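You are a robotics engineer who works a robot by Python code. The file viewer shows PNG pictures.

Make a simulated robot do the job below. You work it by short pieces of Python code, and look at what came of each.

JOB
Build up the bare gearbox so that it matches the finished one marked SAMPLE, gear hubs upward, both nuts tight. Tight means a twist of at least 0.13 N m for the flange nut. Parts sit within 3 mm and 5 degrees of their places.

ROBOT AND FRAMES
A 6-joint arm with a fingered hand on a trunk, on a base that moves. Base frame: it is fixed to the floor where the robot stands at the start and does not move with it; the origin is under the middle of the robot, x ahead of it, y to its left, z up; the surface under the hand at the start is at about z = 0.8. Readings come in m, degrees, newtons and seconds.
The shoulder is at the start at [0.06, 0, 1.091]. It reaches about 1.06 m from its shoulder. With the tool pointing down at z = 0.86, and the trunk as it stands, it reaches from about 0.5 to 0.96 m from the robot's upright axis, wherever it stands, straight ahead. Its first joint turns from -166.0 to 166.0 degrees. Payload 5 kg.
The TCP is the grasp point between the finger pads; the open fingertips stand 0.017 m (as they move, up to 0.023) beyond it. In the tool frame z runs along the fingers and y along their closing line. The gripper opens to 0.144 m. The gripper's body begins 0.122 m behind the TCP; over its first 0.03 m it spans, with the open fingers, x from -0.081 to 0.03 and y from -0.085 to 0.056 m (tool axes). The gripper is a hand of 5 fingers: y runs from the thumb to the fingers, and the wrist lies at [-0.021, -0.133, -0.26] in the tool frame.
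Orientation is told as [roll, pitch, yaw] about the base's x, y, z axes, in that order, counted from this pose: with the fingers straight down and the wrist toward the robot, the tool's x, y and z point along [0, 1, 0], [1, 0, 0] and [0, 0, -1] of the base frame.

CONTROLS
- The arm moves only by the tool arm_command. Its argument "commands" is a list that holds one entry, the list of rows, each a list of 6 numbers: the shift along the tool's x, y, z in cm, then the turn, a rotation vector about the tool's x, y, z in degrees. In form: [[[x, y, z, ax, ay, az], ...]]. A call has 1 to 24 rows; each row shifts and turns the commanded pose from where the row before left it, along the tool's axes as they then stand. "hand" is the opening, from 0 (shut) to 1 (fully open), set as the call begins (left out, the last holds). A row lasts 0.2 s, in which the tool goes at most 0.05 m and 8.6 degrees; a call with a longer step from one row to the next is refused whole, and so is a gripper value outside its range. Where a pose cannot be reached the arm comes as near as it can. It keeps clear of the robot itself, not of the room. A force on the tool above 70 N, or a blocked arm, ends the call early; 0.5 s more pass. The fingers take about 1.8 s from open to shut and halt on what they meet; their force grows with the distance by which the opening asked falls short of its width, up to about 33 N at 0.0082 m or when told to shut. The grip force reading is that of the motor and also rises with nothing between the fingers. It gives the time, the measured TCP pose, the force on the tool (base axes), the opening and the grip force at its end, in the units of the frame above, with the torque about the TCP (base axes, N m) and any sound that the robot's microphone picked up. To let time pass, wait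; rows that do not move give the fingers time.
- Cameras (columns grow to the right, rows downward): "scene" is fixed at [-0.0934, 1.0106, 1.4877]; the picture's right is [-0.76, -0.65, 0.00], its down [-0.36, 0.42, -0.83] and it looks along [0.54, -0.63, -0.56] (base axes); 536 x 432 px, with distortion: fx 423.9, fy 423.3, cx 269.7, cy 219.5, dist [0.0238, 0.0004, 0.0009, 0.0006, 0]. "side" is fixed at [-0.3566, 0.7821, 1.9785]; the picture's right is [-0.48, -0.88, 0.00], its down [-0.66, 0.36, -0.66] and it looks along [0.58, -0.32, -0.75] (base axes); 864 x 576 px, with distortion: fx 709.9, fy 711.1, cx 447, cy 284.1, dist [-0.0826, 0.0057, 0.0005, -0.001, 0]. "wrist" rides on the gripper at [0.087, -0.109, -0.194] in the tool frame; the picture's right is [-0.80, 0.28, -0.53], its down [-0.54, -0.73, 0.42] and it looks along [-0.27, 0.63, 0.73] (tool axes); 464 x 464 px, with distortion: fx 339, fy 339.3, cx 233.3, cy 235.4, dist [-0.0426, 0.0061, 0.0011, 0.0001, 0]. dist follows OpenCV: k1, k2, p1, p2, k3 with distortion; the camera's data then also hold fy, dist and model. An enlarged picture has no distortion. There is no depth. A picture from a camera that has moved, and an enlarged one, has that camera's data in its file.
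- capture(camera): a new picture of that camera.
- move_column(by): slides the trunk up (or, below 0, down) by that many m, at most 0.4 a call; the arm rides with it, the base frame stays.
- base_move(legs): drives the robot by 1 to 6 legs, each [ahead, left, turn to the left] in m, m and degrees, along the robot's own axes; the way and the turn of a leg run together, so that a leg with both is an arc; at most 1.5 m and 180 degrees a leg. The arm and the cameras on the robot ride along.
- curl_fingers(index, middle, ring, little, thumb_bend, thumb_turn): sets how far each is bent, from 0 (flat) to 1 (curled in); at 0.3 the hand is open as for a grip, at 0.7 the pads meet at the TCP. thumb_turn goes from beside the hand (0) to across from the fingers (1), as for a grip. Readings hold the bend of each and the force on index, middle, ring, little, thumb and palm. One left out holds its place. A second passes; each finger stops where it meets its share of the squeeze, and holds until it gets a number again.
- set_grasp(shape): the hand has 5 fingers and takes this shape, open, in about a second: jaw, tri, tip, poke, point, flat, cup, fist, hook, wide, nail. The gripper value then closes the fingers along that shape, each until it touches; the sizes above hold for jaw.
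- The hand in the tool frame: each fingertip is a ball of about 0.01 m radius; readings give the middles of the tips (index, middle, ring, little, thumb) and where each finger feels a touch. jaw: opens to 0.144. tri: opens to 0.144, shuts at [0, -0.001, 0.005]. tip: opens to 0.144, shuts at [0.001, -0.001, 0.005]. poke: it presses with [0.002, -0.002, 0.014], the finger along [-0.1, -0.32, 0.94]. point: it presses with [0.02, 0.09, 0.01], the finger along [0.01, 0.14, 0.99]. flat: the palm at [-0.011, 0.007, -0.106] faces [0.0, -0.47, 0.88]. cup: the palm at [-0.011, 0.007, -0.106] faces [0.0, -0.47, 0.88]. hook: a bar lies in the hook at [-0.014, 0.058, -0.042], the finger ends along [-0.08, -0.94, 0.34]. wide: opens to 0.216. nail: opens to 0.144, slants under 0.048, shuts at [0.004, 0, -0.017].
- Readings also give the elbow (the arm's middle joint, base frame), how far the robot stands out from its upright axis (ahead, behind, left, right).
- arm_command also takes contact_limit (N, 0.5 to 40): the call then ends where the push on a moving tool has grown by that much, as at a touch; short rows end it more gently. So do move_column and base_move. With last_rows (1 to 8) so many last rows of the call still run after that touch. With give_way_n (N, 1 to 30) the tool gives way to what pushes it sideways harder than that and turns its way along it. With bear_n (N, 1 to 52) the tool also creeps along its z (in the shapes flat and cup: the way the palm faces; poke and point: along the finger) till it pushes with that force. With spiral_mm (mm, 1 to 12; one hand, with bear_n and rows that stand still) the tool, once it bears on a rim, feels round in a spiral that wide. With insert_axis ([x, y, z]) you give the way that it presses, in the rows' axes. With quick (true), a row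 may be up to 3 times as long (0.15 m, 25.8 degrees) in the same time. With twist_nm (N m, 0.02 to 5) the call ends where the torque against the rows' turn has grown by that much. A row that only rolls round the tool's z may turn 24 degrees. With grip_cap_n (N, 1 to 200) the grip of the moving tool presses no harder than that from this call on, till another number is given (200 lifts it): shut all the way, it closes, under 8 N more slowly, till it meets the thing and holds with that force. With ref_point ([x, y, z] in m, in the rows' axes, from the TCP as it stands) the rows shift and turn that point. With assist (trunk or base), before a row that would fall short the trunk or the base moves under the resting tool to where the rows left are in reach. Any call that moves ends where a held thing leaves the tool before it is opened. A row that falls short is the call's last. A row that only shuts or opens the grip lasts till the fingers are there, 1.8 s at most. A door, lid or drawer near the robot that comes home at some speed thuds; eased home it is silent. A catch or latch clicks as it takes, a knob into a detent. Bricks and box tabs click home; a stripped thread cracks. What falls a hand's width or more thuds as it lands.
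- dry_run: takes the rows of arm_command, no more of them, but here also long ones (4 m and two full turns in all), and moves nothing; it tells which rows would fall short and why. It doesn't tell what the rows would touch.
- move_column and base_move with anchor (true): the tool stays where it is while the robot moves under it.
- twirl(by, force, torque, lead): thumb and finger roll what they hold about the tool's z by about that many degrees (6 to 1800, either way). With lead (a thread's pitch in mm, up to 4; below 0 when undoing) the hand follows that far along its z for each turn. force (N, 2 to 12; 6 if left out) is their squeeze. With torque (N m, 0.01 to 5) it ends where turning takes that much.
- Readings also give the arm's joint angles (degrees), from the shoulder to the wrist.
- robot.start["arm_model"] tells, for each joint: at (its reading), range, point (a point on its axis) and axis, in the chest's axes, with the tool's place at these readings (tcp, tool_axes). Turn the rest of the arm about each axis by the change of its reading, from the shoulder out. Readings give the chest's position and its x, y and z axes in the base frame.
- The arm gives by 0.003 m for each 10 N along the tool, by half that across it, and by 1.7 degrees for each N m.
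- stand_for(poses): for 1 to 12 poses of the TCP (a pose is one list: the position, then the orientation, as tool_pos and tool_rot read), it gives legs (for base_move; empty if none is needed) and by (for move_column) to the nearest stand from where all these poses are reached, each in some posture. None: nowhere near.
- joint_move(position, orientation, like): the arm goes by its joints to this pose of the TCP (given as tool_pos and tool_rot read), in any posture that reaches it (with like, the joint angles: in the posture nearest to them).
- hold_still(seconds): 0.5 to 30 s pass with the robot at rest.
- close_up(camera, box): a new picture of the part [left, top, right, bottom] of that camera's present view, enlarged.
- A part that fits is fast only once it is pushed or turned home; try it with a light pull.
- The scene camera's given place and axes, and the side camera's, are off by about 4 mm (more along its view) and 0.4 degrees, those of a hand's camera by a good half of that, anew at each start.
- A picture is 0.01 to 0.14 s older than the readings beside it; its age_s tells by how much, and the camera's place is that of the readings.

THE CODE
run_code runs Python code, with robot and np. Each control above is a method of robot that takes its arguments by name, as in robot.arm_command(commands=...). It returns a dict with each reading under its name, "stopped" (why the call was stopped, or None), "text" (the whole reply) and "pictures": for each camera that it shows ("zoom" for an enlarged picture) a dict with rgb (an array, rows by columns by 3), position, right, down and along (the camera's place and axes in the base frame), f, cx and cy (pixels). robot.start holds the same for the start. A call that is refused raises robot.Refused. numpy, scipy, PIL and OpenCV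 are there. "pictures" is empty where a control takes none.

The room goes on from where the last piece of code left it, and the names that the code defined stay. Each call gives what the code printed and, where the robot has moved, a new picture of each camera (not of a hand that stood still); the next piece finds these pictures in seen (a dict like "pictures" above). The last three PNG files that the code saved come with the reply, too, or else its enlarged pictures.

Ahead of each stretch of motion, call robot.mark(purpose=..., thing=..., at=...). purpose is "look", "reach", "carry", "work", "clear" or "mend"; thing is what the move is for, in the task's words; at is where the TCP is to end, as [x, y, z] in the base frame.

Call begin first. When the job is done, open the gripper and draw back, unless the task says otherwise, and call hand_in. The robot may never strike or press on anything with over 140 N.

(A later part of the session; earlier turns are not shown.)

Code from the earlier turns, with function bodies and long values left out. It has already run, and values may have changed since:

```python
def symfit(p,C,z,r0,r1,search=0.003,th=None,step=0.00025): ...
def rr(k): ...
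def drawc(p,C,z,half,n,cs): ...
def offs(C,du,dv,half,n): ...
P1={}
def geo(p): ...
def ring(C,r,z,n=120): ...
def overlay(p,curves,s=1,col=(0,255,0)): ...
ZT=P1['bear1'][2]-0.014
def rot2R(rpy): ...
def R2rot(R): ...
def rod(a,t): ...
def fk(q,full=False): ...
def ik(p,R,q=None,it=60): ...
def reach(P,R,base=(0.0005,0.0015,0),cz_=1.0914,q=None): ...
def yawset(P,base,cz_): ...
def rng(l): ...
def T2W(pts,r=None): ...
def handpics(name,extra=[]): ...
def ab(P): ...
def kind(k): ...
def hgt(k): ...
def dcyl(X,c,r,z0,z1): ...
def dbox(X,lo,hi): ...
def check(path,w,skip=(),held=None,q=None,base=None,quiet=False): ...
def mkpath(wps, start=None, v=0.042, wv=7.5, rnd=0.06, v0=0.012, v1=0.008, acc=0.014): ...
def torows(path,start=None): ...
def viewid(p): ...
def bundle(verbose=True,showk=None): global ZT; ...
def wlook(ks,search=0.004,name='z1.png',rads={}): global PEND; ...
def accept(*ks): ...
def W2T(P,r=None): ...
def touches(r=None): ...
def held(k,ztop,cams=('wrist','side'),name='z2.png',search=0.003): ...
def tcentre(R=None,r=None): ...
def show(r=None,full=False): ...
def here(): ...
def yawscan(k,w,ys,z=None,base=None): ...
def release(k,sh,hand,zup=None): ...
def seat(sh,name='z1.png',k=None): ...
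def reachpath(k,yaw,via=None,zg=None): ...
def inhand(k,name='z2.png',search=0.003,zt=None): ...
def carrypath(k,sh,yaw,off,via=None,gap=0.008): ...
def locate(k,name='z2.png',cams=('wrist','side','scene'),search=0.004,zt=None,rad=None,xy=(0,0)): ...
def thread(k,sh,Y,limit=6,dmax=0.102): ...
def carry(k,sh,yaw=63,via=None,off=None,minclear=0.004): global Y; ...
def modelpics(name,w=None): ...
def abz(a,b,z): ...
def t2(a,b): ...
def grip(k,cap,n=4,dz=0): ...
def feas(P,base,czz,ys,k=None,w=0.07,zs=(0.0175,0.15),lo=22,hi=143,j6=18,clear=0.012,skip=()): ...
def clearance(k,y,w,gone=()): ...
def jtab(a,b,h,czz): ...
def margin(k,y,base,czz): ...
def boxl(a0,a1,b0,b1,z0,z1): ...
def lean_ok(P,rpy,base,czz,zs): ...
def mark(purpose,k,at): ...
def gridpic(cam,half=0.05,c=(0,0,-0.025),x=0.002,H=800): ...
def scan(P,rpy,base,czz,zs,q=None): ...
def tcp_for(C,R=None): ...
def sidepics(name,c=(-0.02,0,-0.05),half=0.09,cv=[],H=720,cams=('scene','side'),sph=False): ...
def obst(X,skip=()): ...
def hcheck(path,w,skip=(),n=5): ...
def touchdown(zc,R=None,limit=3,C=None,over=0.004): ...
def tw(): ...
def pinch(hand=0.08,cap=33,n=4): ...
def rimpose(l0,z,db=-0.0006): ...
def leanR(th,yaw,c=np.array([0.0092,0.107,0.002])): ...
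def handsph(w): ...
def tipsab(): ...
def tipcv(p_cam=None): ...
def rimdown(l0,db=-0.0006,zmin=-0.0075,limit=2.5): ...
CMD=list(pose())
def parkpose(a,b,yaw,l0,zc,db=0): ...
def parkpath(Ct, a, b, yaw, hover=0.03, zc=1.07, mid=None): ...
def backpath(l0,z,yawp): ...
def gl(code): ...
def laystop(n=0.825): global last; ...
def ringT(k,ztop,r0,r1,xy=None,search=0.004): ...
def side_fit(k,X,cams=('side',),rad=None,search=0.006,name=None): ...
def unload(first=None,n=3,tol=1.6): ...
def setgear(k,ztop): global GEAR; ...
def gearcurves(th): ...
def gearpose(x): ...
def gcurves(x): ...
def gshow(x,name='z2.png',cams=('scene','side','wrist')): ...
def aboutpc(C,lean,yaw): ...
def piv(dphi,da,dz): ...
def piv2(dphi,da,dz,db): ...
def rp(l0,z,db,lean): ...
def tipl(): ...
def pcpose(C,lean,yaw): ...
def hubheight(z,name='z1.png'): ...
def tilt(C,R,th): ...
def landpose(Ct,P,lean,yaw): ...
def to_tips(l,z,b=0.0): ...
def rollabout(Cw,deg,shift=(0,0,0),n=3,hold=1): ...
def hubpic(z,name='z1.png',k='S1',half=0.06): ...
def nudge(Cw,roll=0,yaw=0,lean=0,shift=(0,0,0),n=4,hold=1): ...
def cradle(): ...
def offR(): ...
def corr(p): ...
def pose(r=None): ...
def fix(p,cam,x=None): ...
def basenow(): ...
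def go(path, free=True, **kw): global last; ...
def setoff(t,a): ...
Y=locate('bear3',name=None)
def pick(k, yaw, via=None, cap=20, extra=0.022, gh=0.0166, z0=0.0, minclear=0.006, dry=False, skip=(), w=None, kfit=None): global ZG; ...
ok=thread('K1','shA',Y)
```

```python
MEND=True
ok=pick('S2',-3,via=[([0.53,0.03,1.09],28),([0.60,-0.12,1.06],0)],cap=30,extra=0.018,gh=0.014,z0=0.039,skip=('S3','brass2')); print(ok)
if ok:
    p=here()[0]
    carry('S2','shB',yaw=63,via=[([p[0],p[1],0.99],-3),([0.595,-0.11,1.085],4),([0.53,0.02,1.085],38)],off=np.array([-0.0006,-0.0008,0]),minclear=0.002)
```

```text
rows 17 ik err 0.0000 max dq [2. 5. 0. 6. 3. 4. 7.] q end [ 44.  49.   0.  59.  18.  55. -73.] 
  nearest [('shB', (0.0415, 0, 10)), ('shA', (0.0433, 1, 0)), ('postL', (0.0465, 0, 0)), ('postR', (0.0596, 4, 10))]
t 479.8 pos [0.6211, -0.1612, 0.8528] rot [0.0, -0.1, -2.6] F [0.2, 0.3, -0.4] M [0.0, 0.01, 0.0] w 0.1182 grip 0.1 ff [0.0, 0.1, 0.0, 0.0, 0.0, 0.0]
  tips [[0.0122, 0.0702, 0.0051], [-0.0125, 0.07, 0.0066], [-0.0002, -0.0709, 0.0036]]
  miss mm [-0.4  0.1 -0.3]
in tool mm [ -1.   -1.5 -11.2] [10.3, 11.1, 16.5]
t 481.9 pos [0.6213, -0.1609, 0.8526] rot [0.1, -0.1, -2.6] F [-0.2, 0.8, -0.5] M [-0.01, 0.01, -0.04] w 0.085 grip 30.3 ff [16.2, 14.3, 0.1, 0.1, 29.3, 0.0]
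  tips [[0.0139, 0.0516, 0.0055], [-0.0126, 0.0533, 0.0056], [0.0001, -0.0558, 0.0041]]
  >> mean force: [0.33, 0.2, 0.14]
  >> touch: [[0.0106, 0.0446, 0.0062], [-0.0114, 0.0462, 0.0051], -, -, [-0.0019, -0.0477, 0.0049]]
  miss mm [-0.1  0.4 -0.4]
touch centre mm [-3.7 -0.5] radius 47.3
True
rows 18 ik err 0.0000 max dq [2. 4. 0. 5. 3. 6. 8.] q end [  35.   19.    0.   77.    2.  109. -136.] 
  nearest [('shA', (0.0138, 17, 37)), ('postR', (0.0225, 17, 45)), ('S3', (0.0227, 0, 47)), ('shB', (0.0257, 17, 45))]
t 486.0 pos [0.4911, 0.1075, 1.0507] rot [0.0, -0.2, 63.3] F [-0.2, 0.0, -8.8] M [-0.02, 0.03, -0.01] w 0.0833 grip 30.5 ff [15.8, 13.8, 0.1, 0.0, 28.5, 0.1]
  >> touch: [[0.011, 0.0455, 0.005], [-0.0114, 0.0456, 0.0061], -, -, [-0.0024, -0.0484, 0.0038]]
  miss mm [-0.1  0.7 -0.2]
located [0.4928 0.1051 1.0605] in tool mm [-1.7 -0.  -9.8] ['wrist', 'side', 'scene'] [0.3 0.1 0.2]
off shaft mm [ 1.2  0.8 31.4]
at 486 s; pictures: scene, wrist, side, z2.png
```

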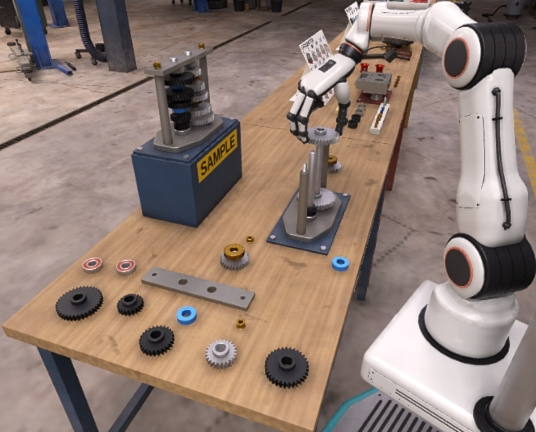

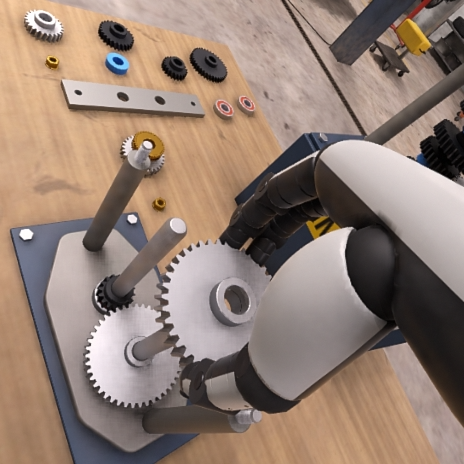

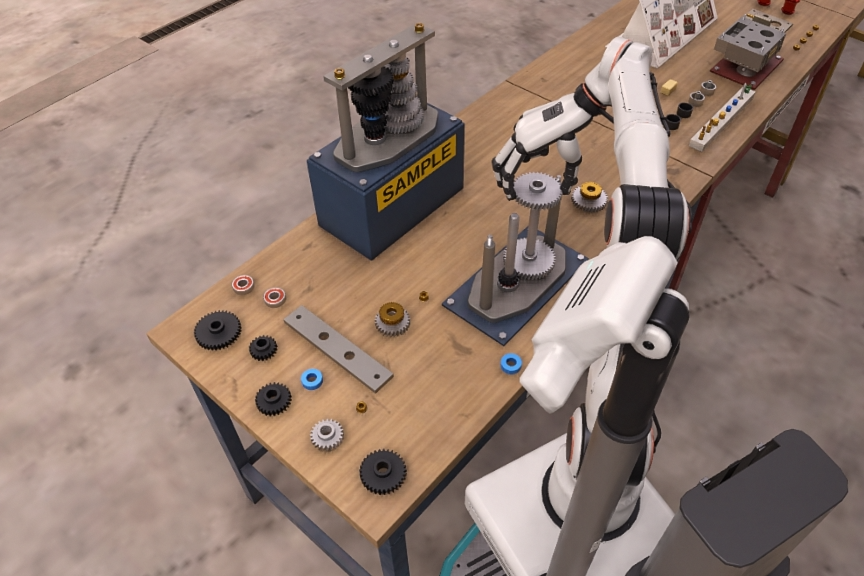

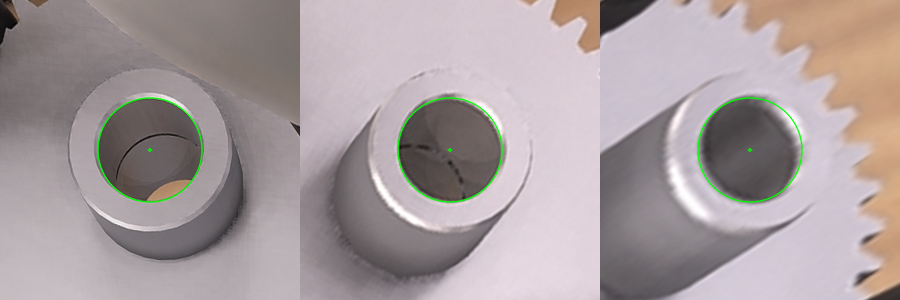

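```python
ok=thread('S2','shB',Y); print(ok)
if ok:
    release('S2','shB',0.70,zup=1.065); seat('shB'); MEND=False
    print(P1['K2'])
    for yw in (50,63,70,80): print(yw); pick('K2',yw,via=[([0.52,0.30,1.09],63),([0.56,0.58,1.03],yw)],extra=0.016,dry=True)
```

```text
rows 10 ik err 0.0000 max dq [0. 1. 0. 2. 1. 3. 0.] q end [  35.   23.    0.   90.   11.   92. -138.] 
  nearest [('shA', (0.0133, 9, 4)), ('postR', (0.0168, 9, 19)), ('on_K1', (0.0494, 9, 0)), ('on_bear3', (0.0707, 9, 0))]
t 491.5 pos [0.4911, 0.1053, 0.9279] rot [0.1, -0.3, 63.3] F [-1.4, -1.6, -7.1] M [0.02, 0.02, -0.01] w 0.083 grip 30.0 ff [14.5, 13.4, 0.0, 0.1, 29.2, 0.0]
  >> touch: [[0.0109, 0.0452, 0.0062], [-0.0108, 0.0465, 0.006], -, -, [-0.0014, -0.048, 0.0036]]
  miss mm [ 1.1 -1.   0.8]
left to slide mm 47.5
True
t 495.0 pos [0.4897, 0.1065, 1.0647] rot [0.0, 0.1, 63.2] F [0.7, -0.4, -0.4] M [0.01, 0.0, 0.02] w 0.1024 grip 0.0 ff [0.1, 0.0, 0.0, 0.0, 0.0, 0.0]
  tips [[0.0133, 0.0611, 0.0063], [-0.0129, 0.0612, 0.0058], [-0.0005, -0.0619, 0.0038]]
  miss mm [-0.2  0.2 -0.3]
[0.57614915 0.69430074 0.8251911 ]
50
rows 21 ik err 0.0000 max dq [5. 4. 0. 2. 4. 6. 8.] q end [-28.  33.   0.  91.  26.  28. -56.] 
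  nearest [('K5', (0.0066, 20, 6)), ('shB', (0.0233, 1, 10)), ('shA', (0.0296, 0, 0)), ('plate', (0.0398, 19, 10))]
63
rows 21 ik err 0.0000 max dq [5. 4. 0. 2. 4. 5. 5.] q end [-26.  36.   0.  86.  31.  39. -78.] 
  nearest [('K5', (0.0076, 20, 6)), ('shB', (0.0233, 1, 10)), ('shA', (0.0296, 0, 0)), ('plate', (0.0313, 19, 10))]
70
rows 21 ik err 0.0000 max dq [5. 3. 0. 2. 4. 5. 5.] q end [-25.  38.   0.  83.  31.  46. -86.] 
  nearest [('K5', (0.0096, 20, 6)), ('shB', (0.0233, 1, 10)), ('plate', (0.0274, 19, 10)), ('shA', (0.0296, 0, 0))]
80
rows 21 ik err 0.0000 max dq [5. 3. 0. 3. 3. 5. 5.] q end [-24.  41.   0.  78.  28.  55. -97.] 
  nearest [('K5', (0.0152, 20, 6)), ('plate', (0.0227, 19, 10)), ('shB', (0.0233, 1, 10)), ('shA', (0.0296, 0, 0))]
at 495 s; pictures: scene, wrist, side, z1.png
```

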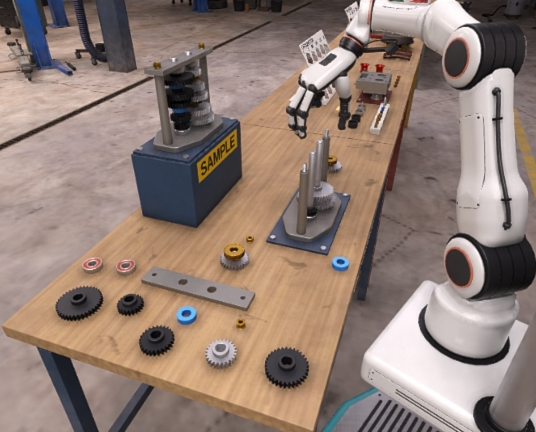

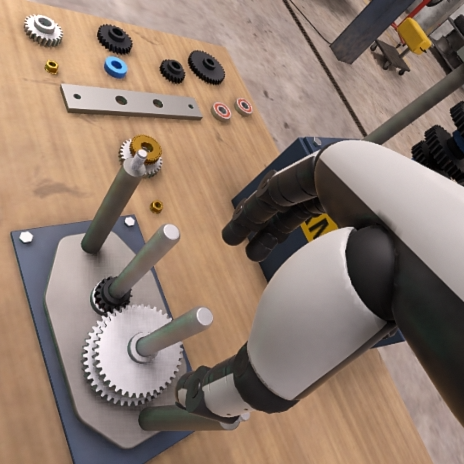

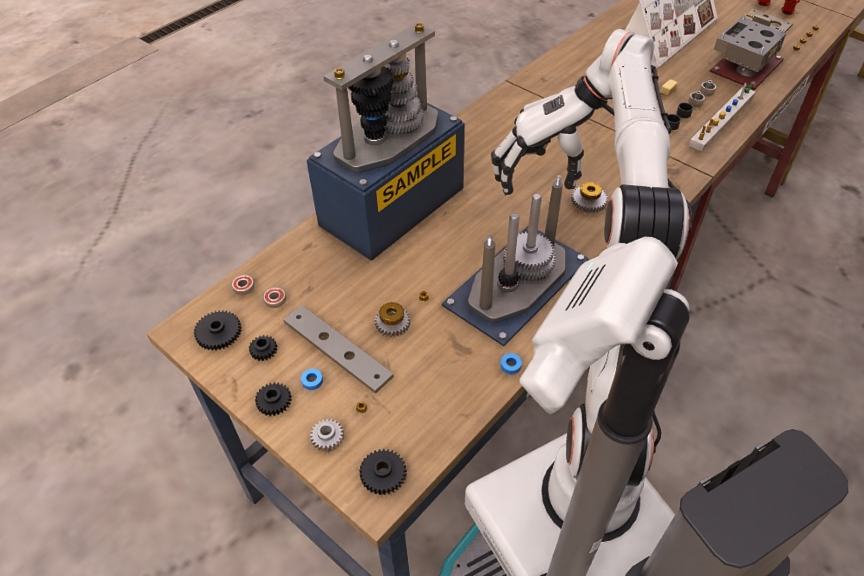

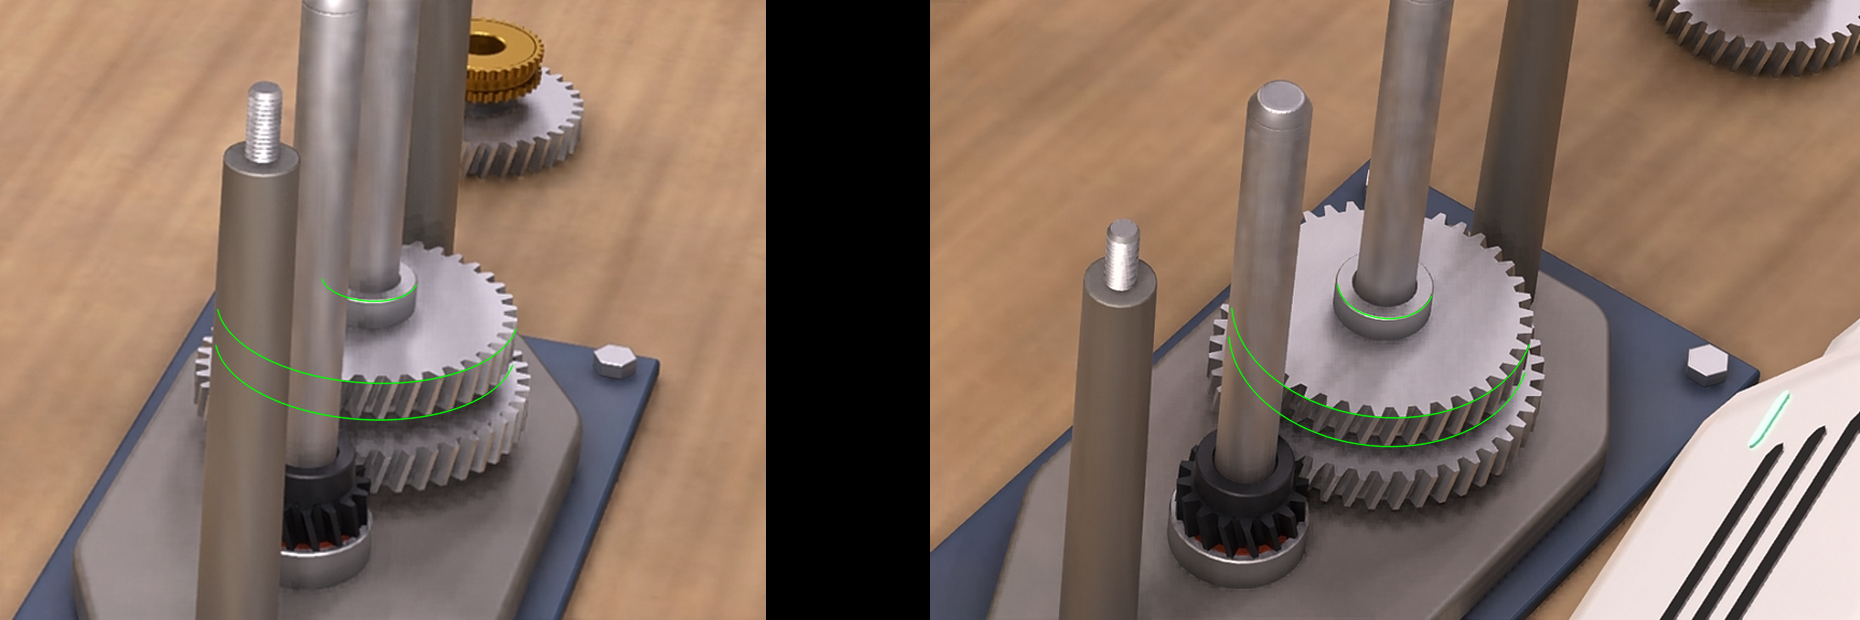

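```python
ok=pick('K2',76,via=[([0.52,0.30,1.09],66),([0.56,0.58,1.03],76)],cap=22,extra=0.016); print(ok)
if ok:
    p=here()[0]
    carry('K2','shA',yaw=63,via=[([p[0],p[1],0.96],76),([0.53,0.50,1.08],70)],off=np.array([-0.0003,0.0004,0]),minclear=0.002)
```

```text
rows 21 ik err 0.0000 max dq [5. 3. 0. 2. 3. 5. 4.] q end [-24.  40.   0.  80.  29.  51. -93.] 
  nearest [('K5', (0.0126, 20, 6)), ('shB', (0.0232, 1, 10)), ('plate', (0.0245, 20, 10)), ('shA', (0.0295, 0, 0))]
t 500.1 pos [0.5728, 0.6955, 0.8179] rot [0.1, 0.0, 76.1] F [0.7, 0.8, 0.5] M [0.02, 0.01, -0.01] w 0.0722 grip 0.0 ff [0.0, 0.2, 0.0, 0.1, 0.1, 0.0]
  tips [[0.0121, 0.0458, 0.0061], [-0.0116, 0.0468, 0.0062], [0.0001, -0.0481, 0.0035]]
  miss mm [-0.2 -0.8  1.2]
in tool mm [-2.7 -1.1 -7.6] [10.3, 16.5]
t 501.6 pos [0.5727, 0.6959, 0.8177] rot [0.2, 0.0, 76.1] F [0.0, -0.9, 0.3] M [0.03, -0.02, -0.03] w 0.0406 grip 22.3 ff [12.0, 10.0, 0.0, 0.1, 22.0, 0.0]
  tips [[0.0132, 0.0298, 0.0056], [-0.0127, 0.0289, 0.0053], [0.0003, -0.0343, 0.0034]]
  >> mean force: [0.05, -0.09, 1.05]
  >> touch: [[0.0089, 0.0243, 0.0072], [-0.01, 0.0226, 0.0051], -, -, [0.0002, -0.0259, 0.0055]]
  miss mm [-0.2 -0.1  0.6]
touch centre mm [ 1.6 -0.3] radius 25.7
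True
rows 21 ik err 0.0000 max dq [5. 4. 0. 3. 4. 4. 5.] q end [  31.    9.    0.   90.    5.  102. -131.] 
  nearest [('shA', (0.0076, 20, 41)), ('K5', (0.0185, 0, 5)), ('plate', (0.031, 0, 10)), ('postL', (0.0333, 20, 0))]
t 506.6 pos [0.4644, 0.1753, 1.0552] rot [-0.1, -0.1, 63.6] F [-1.2, 0.7, -2.7] M [0.0, 0.02, -0.01] w 0.0404 grip 21.5 ff [11.6, 10.8, 0.0, 0.0, 20.7, 0.1]
  >> touch: [[0.0077, 0.0235, 0.0061], [-0.0105, 0.0226, 0.0052], -, -, [0.002, -0.0261, 0.0038]]
  miss mm [-0.1 -0.5  0.7]
located [0.4664 0.1739 1.062 ] in tool mm [-1.4  0.7 -6.8] ['wrist', 'side', 'scene'] [0.6 0.1 0.2]
off shaft mm [ 1.  -0.7 32.9]
at 507 s; pictures: scene, wrist, side, z2.png
```

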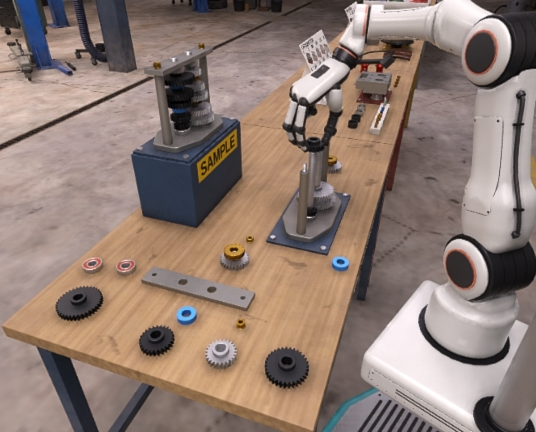

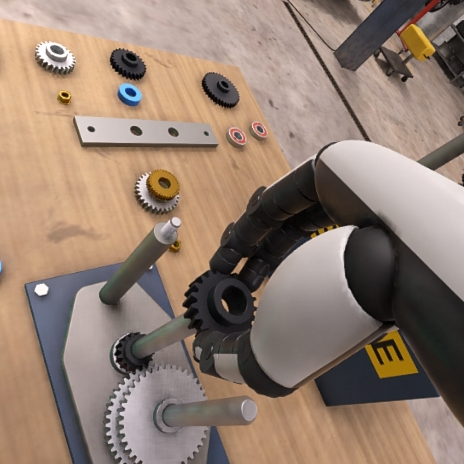

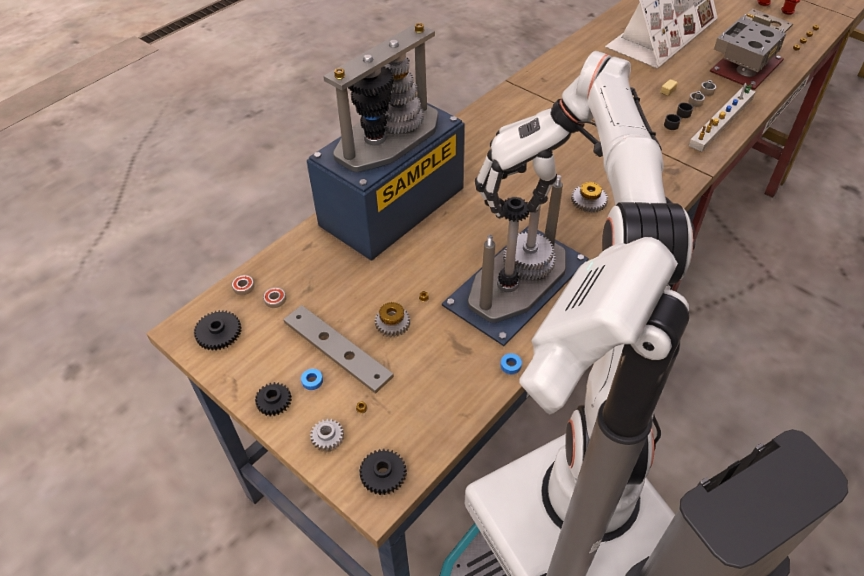

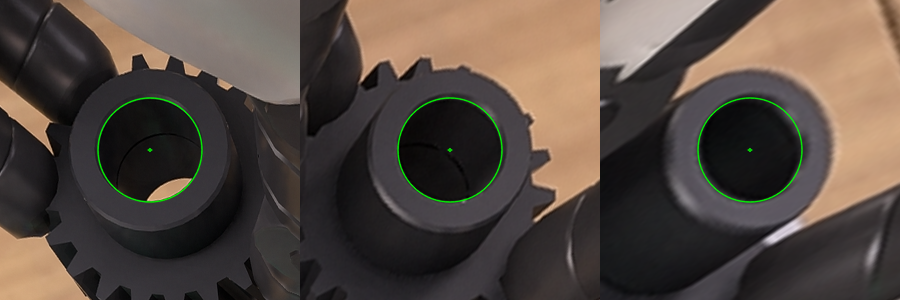

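```python
ok=thread('K2','shA',Y); print(ok)
if ok:
    release('K2','shA',0.42,zup=1.06); seat('shA')
    X=side_fit('brass2',P1['brass2'],cams=('side',),name='z2.png'); P1['brass2']=X[0]
    print(P1['blue1'],P1['blue2'])
    pick('brass2',-3,via=[([0.53,0.03,1.09],28),([0.60,-0.12,1.06],0)],extra=0.018,gh=0.014,z0=0.025,dry=True)
```

```text
rows 10 ik err 0.0000 max dq [0. 1. 0. 2. 1. 3. 1.] q end [  30.   13.    0.  103.   15.   85. -134.] 
  nearest [('postL', (0.0155, 8, 2)), ('shB', (0.0168, 9, 19)), ('on_S2', (0.0306, 9, 10)), ('on_S1', (0.055, 9, 10))]
t 512.3 pos [0.4649, 0.1769, 0.9263] rot [0.0, -0.2, 63.6] F [0.1, -1.2, -1.9] M [0.01, 0.02, -0.02] w 0.0397 grip 22.4 ff [12.4, 12.1, 0.0, 0.0, 21.7, 0.0]
  >> touch: [[0.0086, 0.0229, 0.0066], [-0.0097, 0.0227, 0.0054], -, -, [0.0003, -0.0263, 0.0043]]
  miss mm [ 1.4  0.6 -0.8]
left to slide mm 43.4
True
t 515.2 pos [0.4639, 0.1773, 1.0588] rot [-0.1, -0.1, 63.6] F [-0.2, -0.3, -0.1] M [0.01, -0.01, 0.02] w 0.0608 grip 0.0 ff [0.0, 0.0, 0.1, 0.0, 0.1, 0.1]
  tips [[0.0127, 0.0413, 0.0063], [-0.0133, 0.0399, 0.0061], [-0.0006, -0.0408, 0.0038]]
  miss mm [ 0.4  1.  -1.2]
side brass2 [ 0.6193 -0.1639  0.8391] [-0.  -0.1  0. ]
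[0.45638118 0.63560379 0.81410235] [0.29675463 0.27273571 0.81409417]
rows 18 ik err 0.0000 max dq [2. 5. 0. 5. 3. 4. 7.] q end [ 44.  49.   0.  60.  19.  54. -74.] 
  nearest [('S3', (0.0068, 17, 0)), ('shA', (0.0244, 1, 0)), ('shB', (0.0315, 1, 10)), ('postL', (0.042, 0, 0))]
at 515 s; pictures: scene, wrist, side, z1.png, z2.png
```

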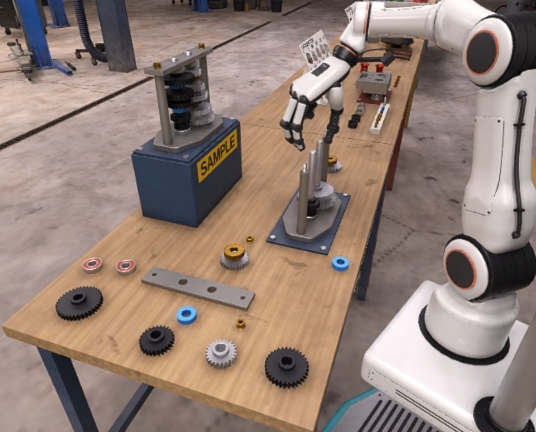

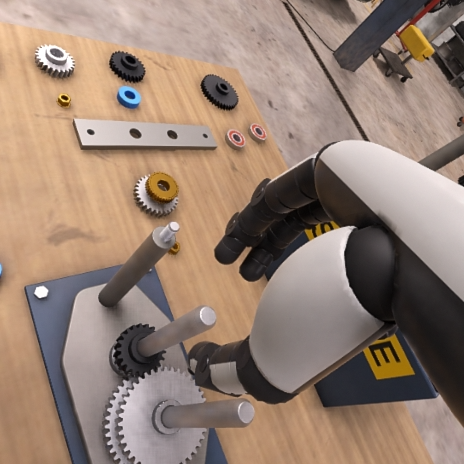

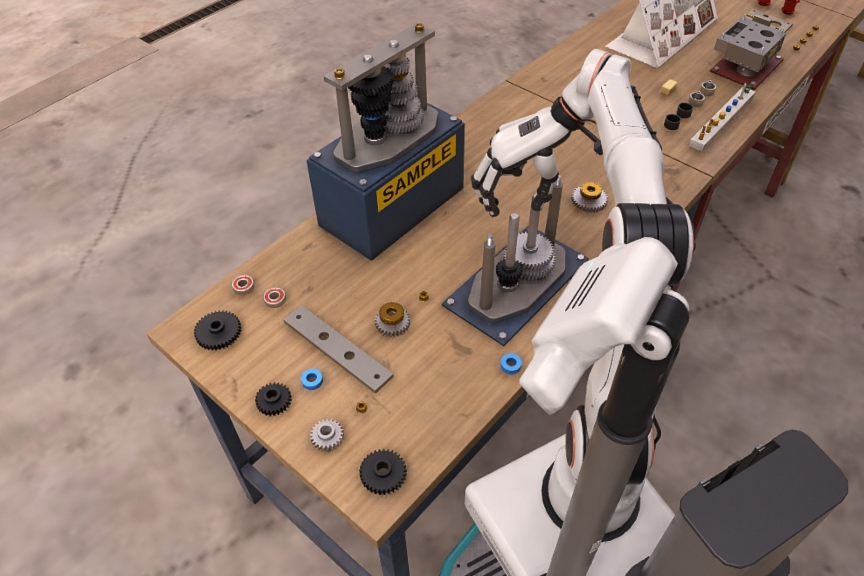

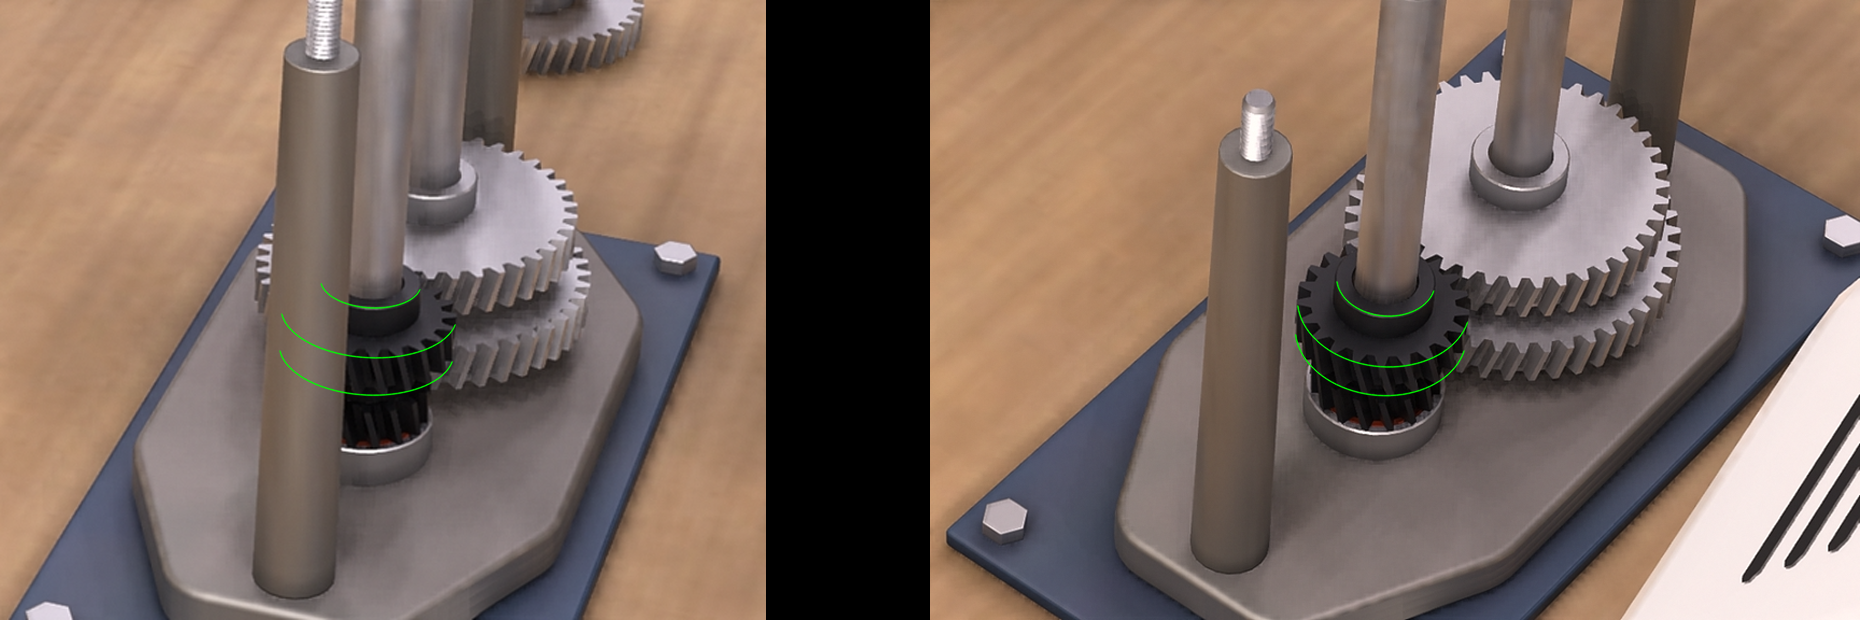

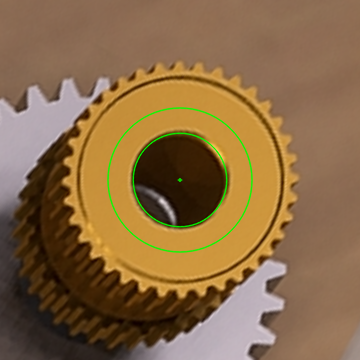

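```python
MEND=True
ok=pick('brass2',-3,via=[([0.53,0.03,1.09],28),([0.60,-0.12,1.06],0)],cap=19,extra=0.018,gh=0.0135,z0=0.025,minclear=0.004); print(ok)
if ok:
    p=here()[0]
    carry('brass2','shB',yaw=63,via=[([p[0],p[1],0.98],-3),([0.595,-0.11,1.08],4),([0.53,0.02,1.08],38)],off=np.array([-0.0008,0,0]),minclear=0.002)
```

```text
rows 18 ik err 0.0000 max dq [2. 5. 0. 5. 3. 4. 7.] q end [ 44.  49.   0.  60.  19.  53. -74.] 
  nearest [('S3', (0.0063, 17, 0)), ('shA', (0.0244, 1, 0)), ('shB', (0.0314, 1, 10)), ('postL', (0.042, 0, 0))]
t 519.7 pos [0.6188, -0.162, 0.8378] rot [0.1, 0.2, -2.6] F [-0.1, -0.2, 0.8] M [-0.01, 0.02, -0.02] w 0.0679 grip 0.1 ff [0.1, 0.1, 0.1, 0.0, 0.1, 0.0]
  tips [[0.0122, 0.044, 0.0063], [-0.0127, 0.0443, 0.006], [-0.0001, -0.0468, 0.0046]]
  miss mm [-1.7 -0.3 -0.8]
in tool mm [-0.9  2.  -1.1] [10.1, 10.9, 22.5, 23.1]
t 521.5 pos [0.6189, -0.162, 0.8373] rot [0.1, 0.2, -2.6] F [0.1, -0.5, -0.2] M [-0.02, -0.01, 0.03] w 0.0428 grip 19.4 ff [8.5, 8.7, 0.1, 0.0, 16.9, 0.0]
  tips [[0.0127, 0.0314, 0.0054], [-0.0121, 0.0306, 0.0051], [0.0007, -0.0332, 0.0043]]
  >> mean force: [-0.02, -0.21, 0.16]
  >> touch: [[0.0104, 0.0236, 0.0063], [-0.0098, 0.0245, 0.0047], -, -, [-0.0006, -0.025, 0.0033]]
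  miss mm [-1.  -0.2 -1. ]
touch centre mm [-0.7  0.6] radius 25.6
True
rows 18 ik err 0.0000 max dq [1. 4. 0. 5. 3. 5. 8.] q end [  35.   19.    0.   77.    2.  109. -136.] 
  nearest [('S3', (-0.0022, 0, 49)), ('shB', (0.0028, 17, 43)), ('shA', (0.0259, 17, 0)), ('postR', (0.0267, 11, 35))]
Traceback (most recent call last):
  File "code204", line 6, in <module>
    carry('brass2','shB',yaw=63,via=[([p[0],p[1],0.98],-3),([0.595,-0.11,1.08],4),([0.53,0.02,1.08],38)],off=np.array([-0.0008,0,0]),minclear=0.002)
    ~~~~~^^^^^^^^^^^^^^^^^^^^^^^^^^^^^^^^^^^^^^^^^^^^^^^^^^^^^^^^^^^^^^^^^^^^^^^^^^^^^^^^^^^^^^^^^^^^^^^^^^^^^^^^^^^^^^^^^^^^^^^^^^^^^^^^^^^^^^^^^^^
  File "code38", line 5, in carry
    assert near[0][1][0]>minclear and e<1e-3
           ^^^^^^^^^^^^^^^^^^^^^^^^^^^^^^^^^
AssertionError
at 522 s; pictures: scene, wrist, side, 955_zoom.png
```

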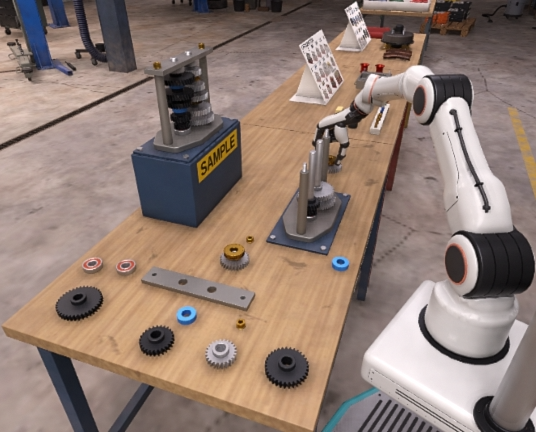

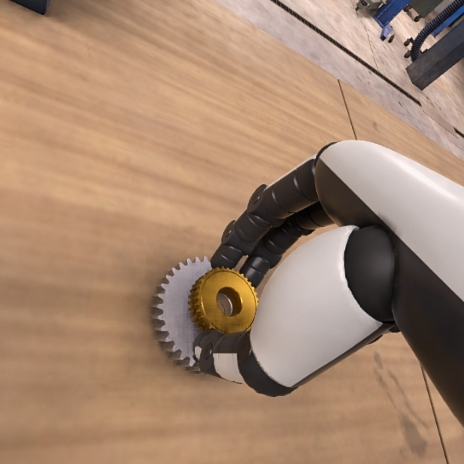

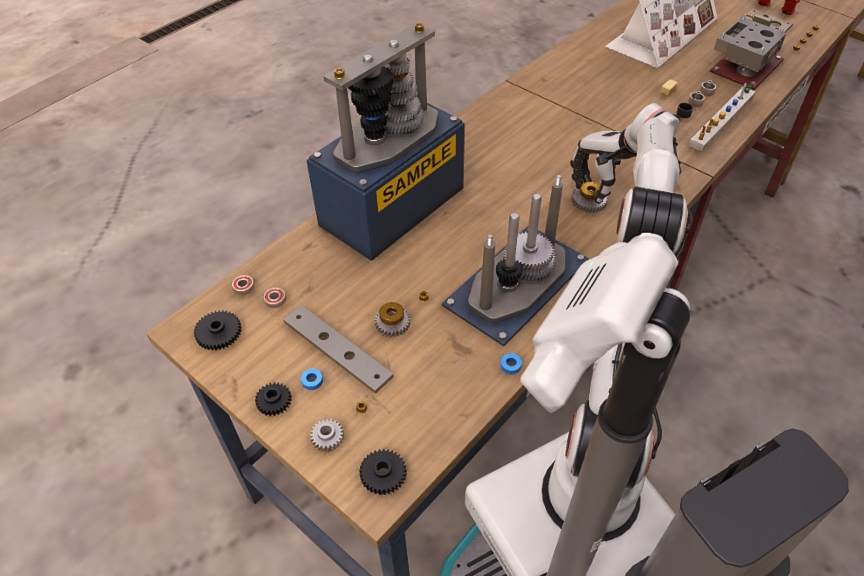

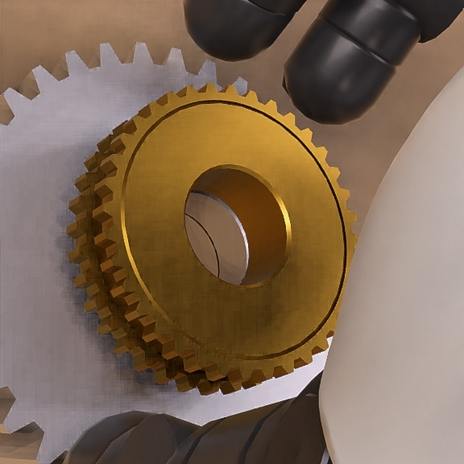

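```python
p=here()[0]
carry('brass2','shB',yaw=63,via=[([p[0],p[1],0.98],-3),([0.595,-0.11,1.08],4),([0.53,0.02,1.08],38)],off=np.array([-0.0008,0,0]),minclear=-0.003)
```

```text
rows 18 ik err 0.0000 max dq [1. 4. 0. 5. 3. 5. 8.] q end [  35.   19.    0.   77.    2.  109. -136.] 
  nearest [('S3', (-0.0022, 0, 49)), ('shB', (0.0028, 17, 43)), ('shA', (0.0259, 17, 0)), ('postR', (0.0267, 11, 35))]
t 525.4 pos [0.492, 0.1083, 1.0497] rot [-0.1, 0.3, 63.1] F [0.0, -0.5, -1.4] M [0.03, 0.03, -0.01] w 0.0434 grip 19.3 ff [8.3, 9.5, 0.0, 0.1, 17.0, 0.0]
  >> touch: [[0.0114, 0.0237, 0.0051], [-0.01, 0.0237, 0.0051], -, -, [-0.0015, -0.0251, 0.0046]]
  miss mm [ 1.3  2.1 -0.3]
located [0.4936 0.1064 1.0514] in tool mm [-1.4  0.4 -1.7] ['wrist', 'side', 'scene'] [0.4 0.1 0.2]
off shaft mm [ 2.1  2.2 22.4]
at 525 s; pictures: scene, wrist, side, z2.png
```

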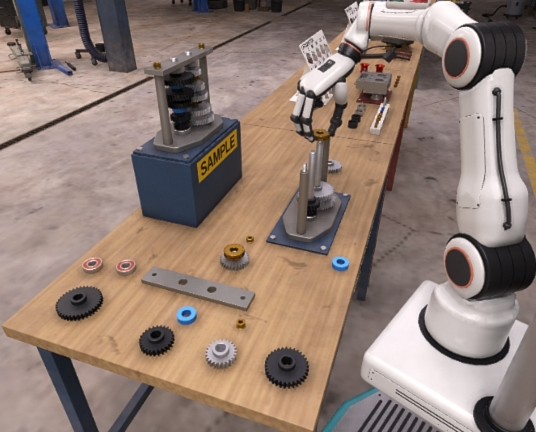

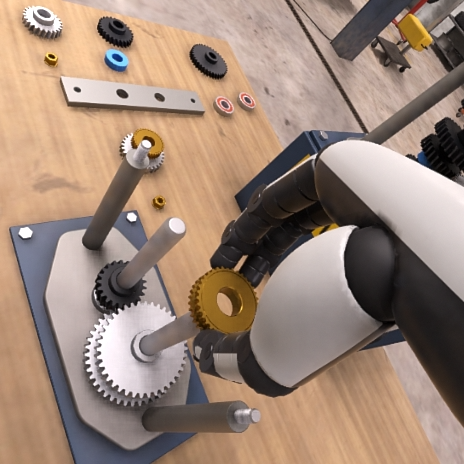

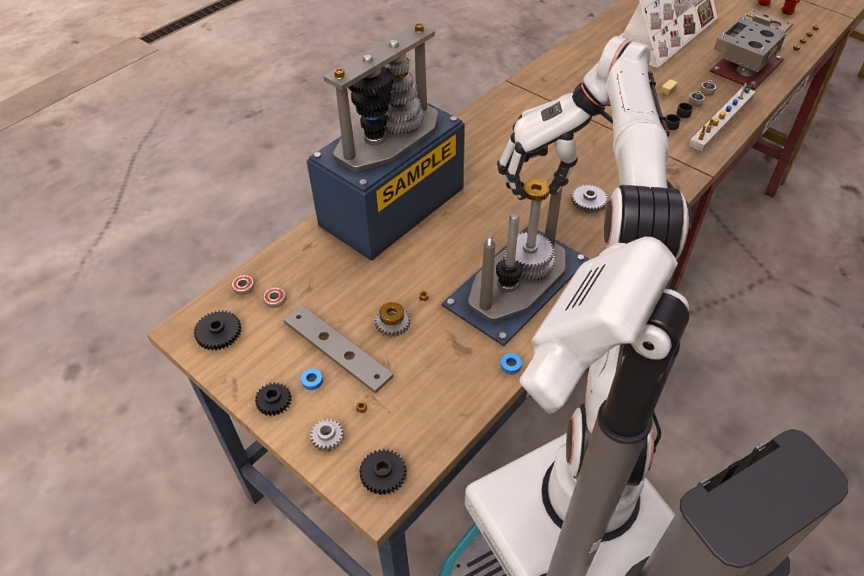

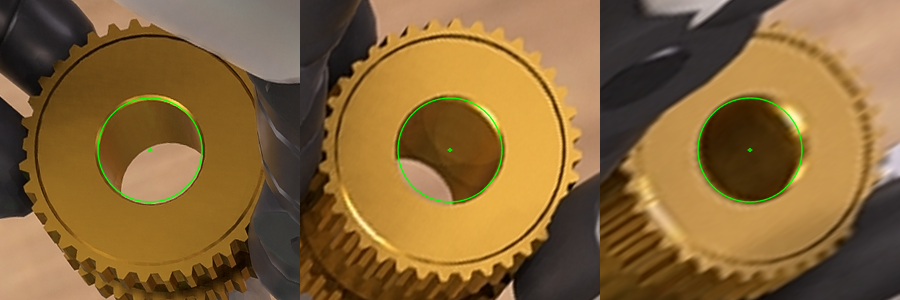

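```python
ok=thread('brass2','shB',Y); print(ok)
if ok:
    release('brass2','shB',0.44,zup=1.06); seat('shB'); MEND=False
    for yw in (63,70,80):
        via=[([0.40,0.19,1.09],0.5*(63+yw)),([0.305,0.265,1.05],yw)]
        print(yw); pick('blue2',yw,via=via,extra=0.018,dry=True)
        print(robot.dry_run(commands=[torows(reachpath('blue2',yw,via,zg=ZT+0.0166),tuple(CMD))])['text'][:200])
```

```text
rows 10 ik err 0.0000 max dq [0. 1. 0. 2. 1. 3. 0.] q end [  35.   23.    0.   90.   10.   92. -138.] 
  nearest [('shA', (0.0134, 9, 4)), ('postR', (0.0155, 9, 19)), ('on_K2', (0.0297, 9, 0)), ('on_K1', (0.0502, 9, 0))]
t 530.8 pos [0.49, 0.1033, 0.9277] rot [-0.1, 0.3, 63.0] F [1.5, -0.3, -2.0] M [0.01, -0.02, 0.03] w 0.0436 grip 18.6 ff [8.4, 9.9, 0.0, 0.0, 16.5, 0.1]
  >> touch: [[0.011, 0.0244, 0.005], [-0.0098, 0.0248, 0.0048], -, -, [-0.0021, -0.0247, 0.0034]]
  miss mm [ 0.8 -1.6  0.6]
left to slide mm 25.1
True
t 534.5 pos [0.4889, 0.1044, 1.0611] rot [0.2, 0.0, 63.0] F [-0.3, 0.1, 0.0] M [-0.01, 0.02, 0.01] w 0.0637 grip 0.0 ff [0.0, 0.1, 0.0, 0.0, 0.0, 0.1]
  tips [[0.0133, 0.0411, 0.0063], [-0.0124, 0.0417, 0.0056], [-0.0002, -0.0426, 0.0049]]
  miss mm [-0.3 -0.5  1.1]
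63
rows 15 ik err 0.0000 max dq [1. 6. 0. 8. 4. 6. 3.] q end [  31.   -5.    0.  143.   29.   65. -144.] 
  nearest [('shA', (0.0208, 1, 0)), ('shB', (0.0299, 0, 10)), ('gbase', (0.0336, 14, 5)), ('postL', (0.0365, 4, 5))]
every row is in reach
fingertips at the last pose, as now bent (base frame): [[0.304, 0.316, 0.81], [0.327, 0.305, 0.81], [0.324, 0.248, 0.895], [0.338, 0.239, 0.904], [0.278, 0.235, 0.812]]
70
rows 15 ik err 0.0000 max dq [1. 6. 0. 7. 4. 7. 2.] q end [  30.   -3.    0.  140.   25.   69. -148.] 
  nearest [('shA', (0.0208, 1, 0)), ('shB', (0.0298, 0, 10)), ('postL', (0.0372, 4, 5)), ('gbase', (0.0381, 14, 5))]
every row is in reach
fingertips at the last pose, as now bent (base frame): [[0.299, 0.317, 0.81], [0.322, 0.309, 0.81], [0.327, 0.251, 0.895], [0.341, 0.244, 0.904], [0.282, 0.233, 0.812]]
80
rows 15 ik err 0.0000 max dq [1. 6. 0. 7. 4. 7. 2.] q end [  28.    1.    0.  137.   19.   74. -154.] 
  nearest [('shA', (0.0208, 1, 0)), ('shB', (0.0298, 0, 10)), ('postL', (0.0386, 4, 5)), ('gbase', (0.0443, 14, 5))]
every row is in reach
fingertips at the last pose, as now bent (base frame): [[0.291, 0.317, 0.81], [0.316, 0.312, 0.81], [0.331, 0.257, 0.895], [0.346, 0.252, 0.904], [0.29, 0.231, 0.812]]
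at 535 s; pictures: scene, wrist, side, z1.png
```

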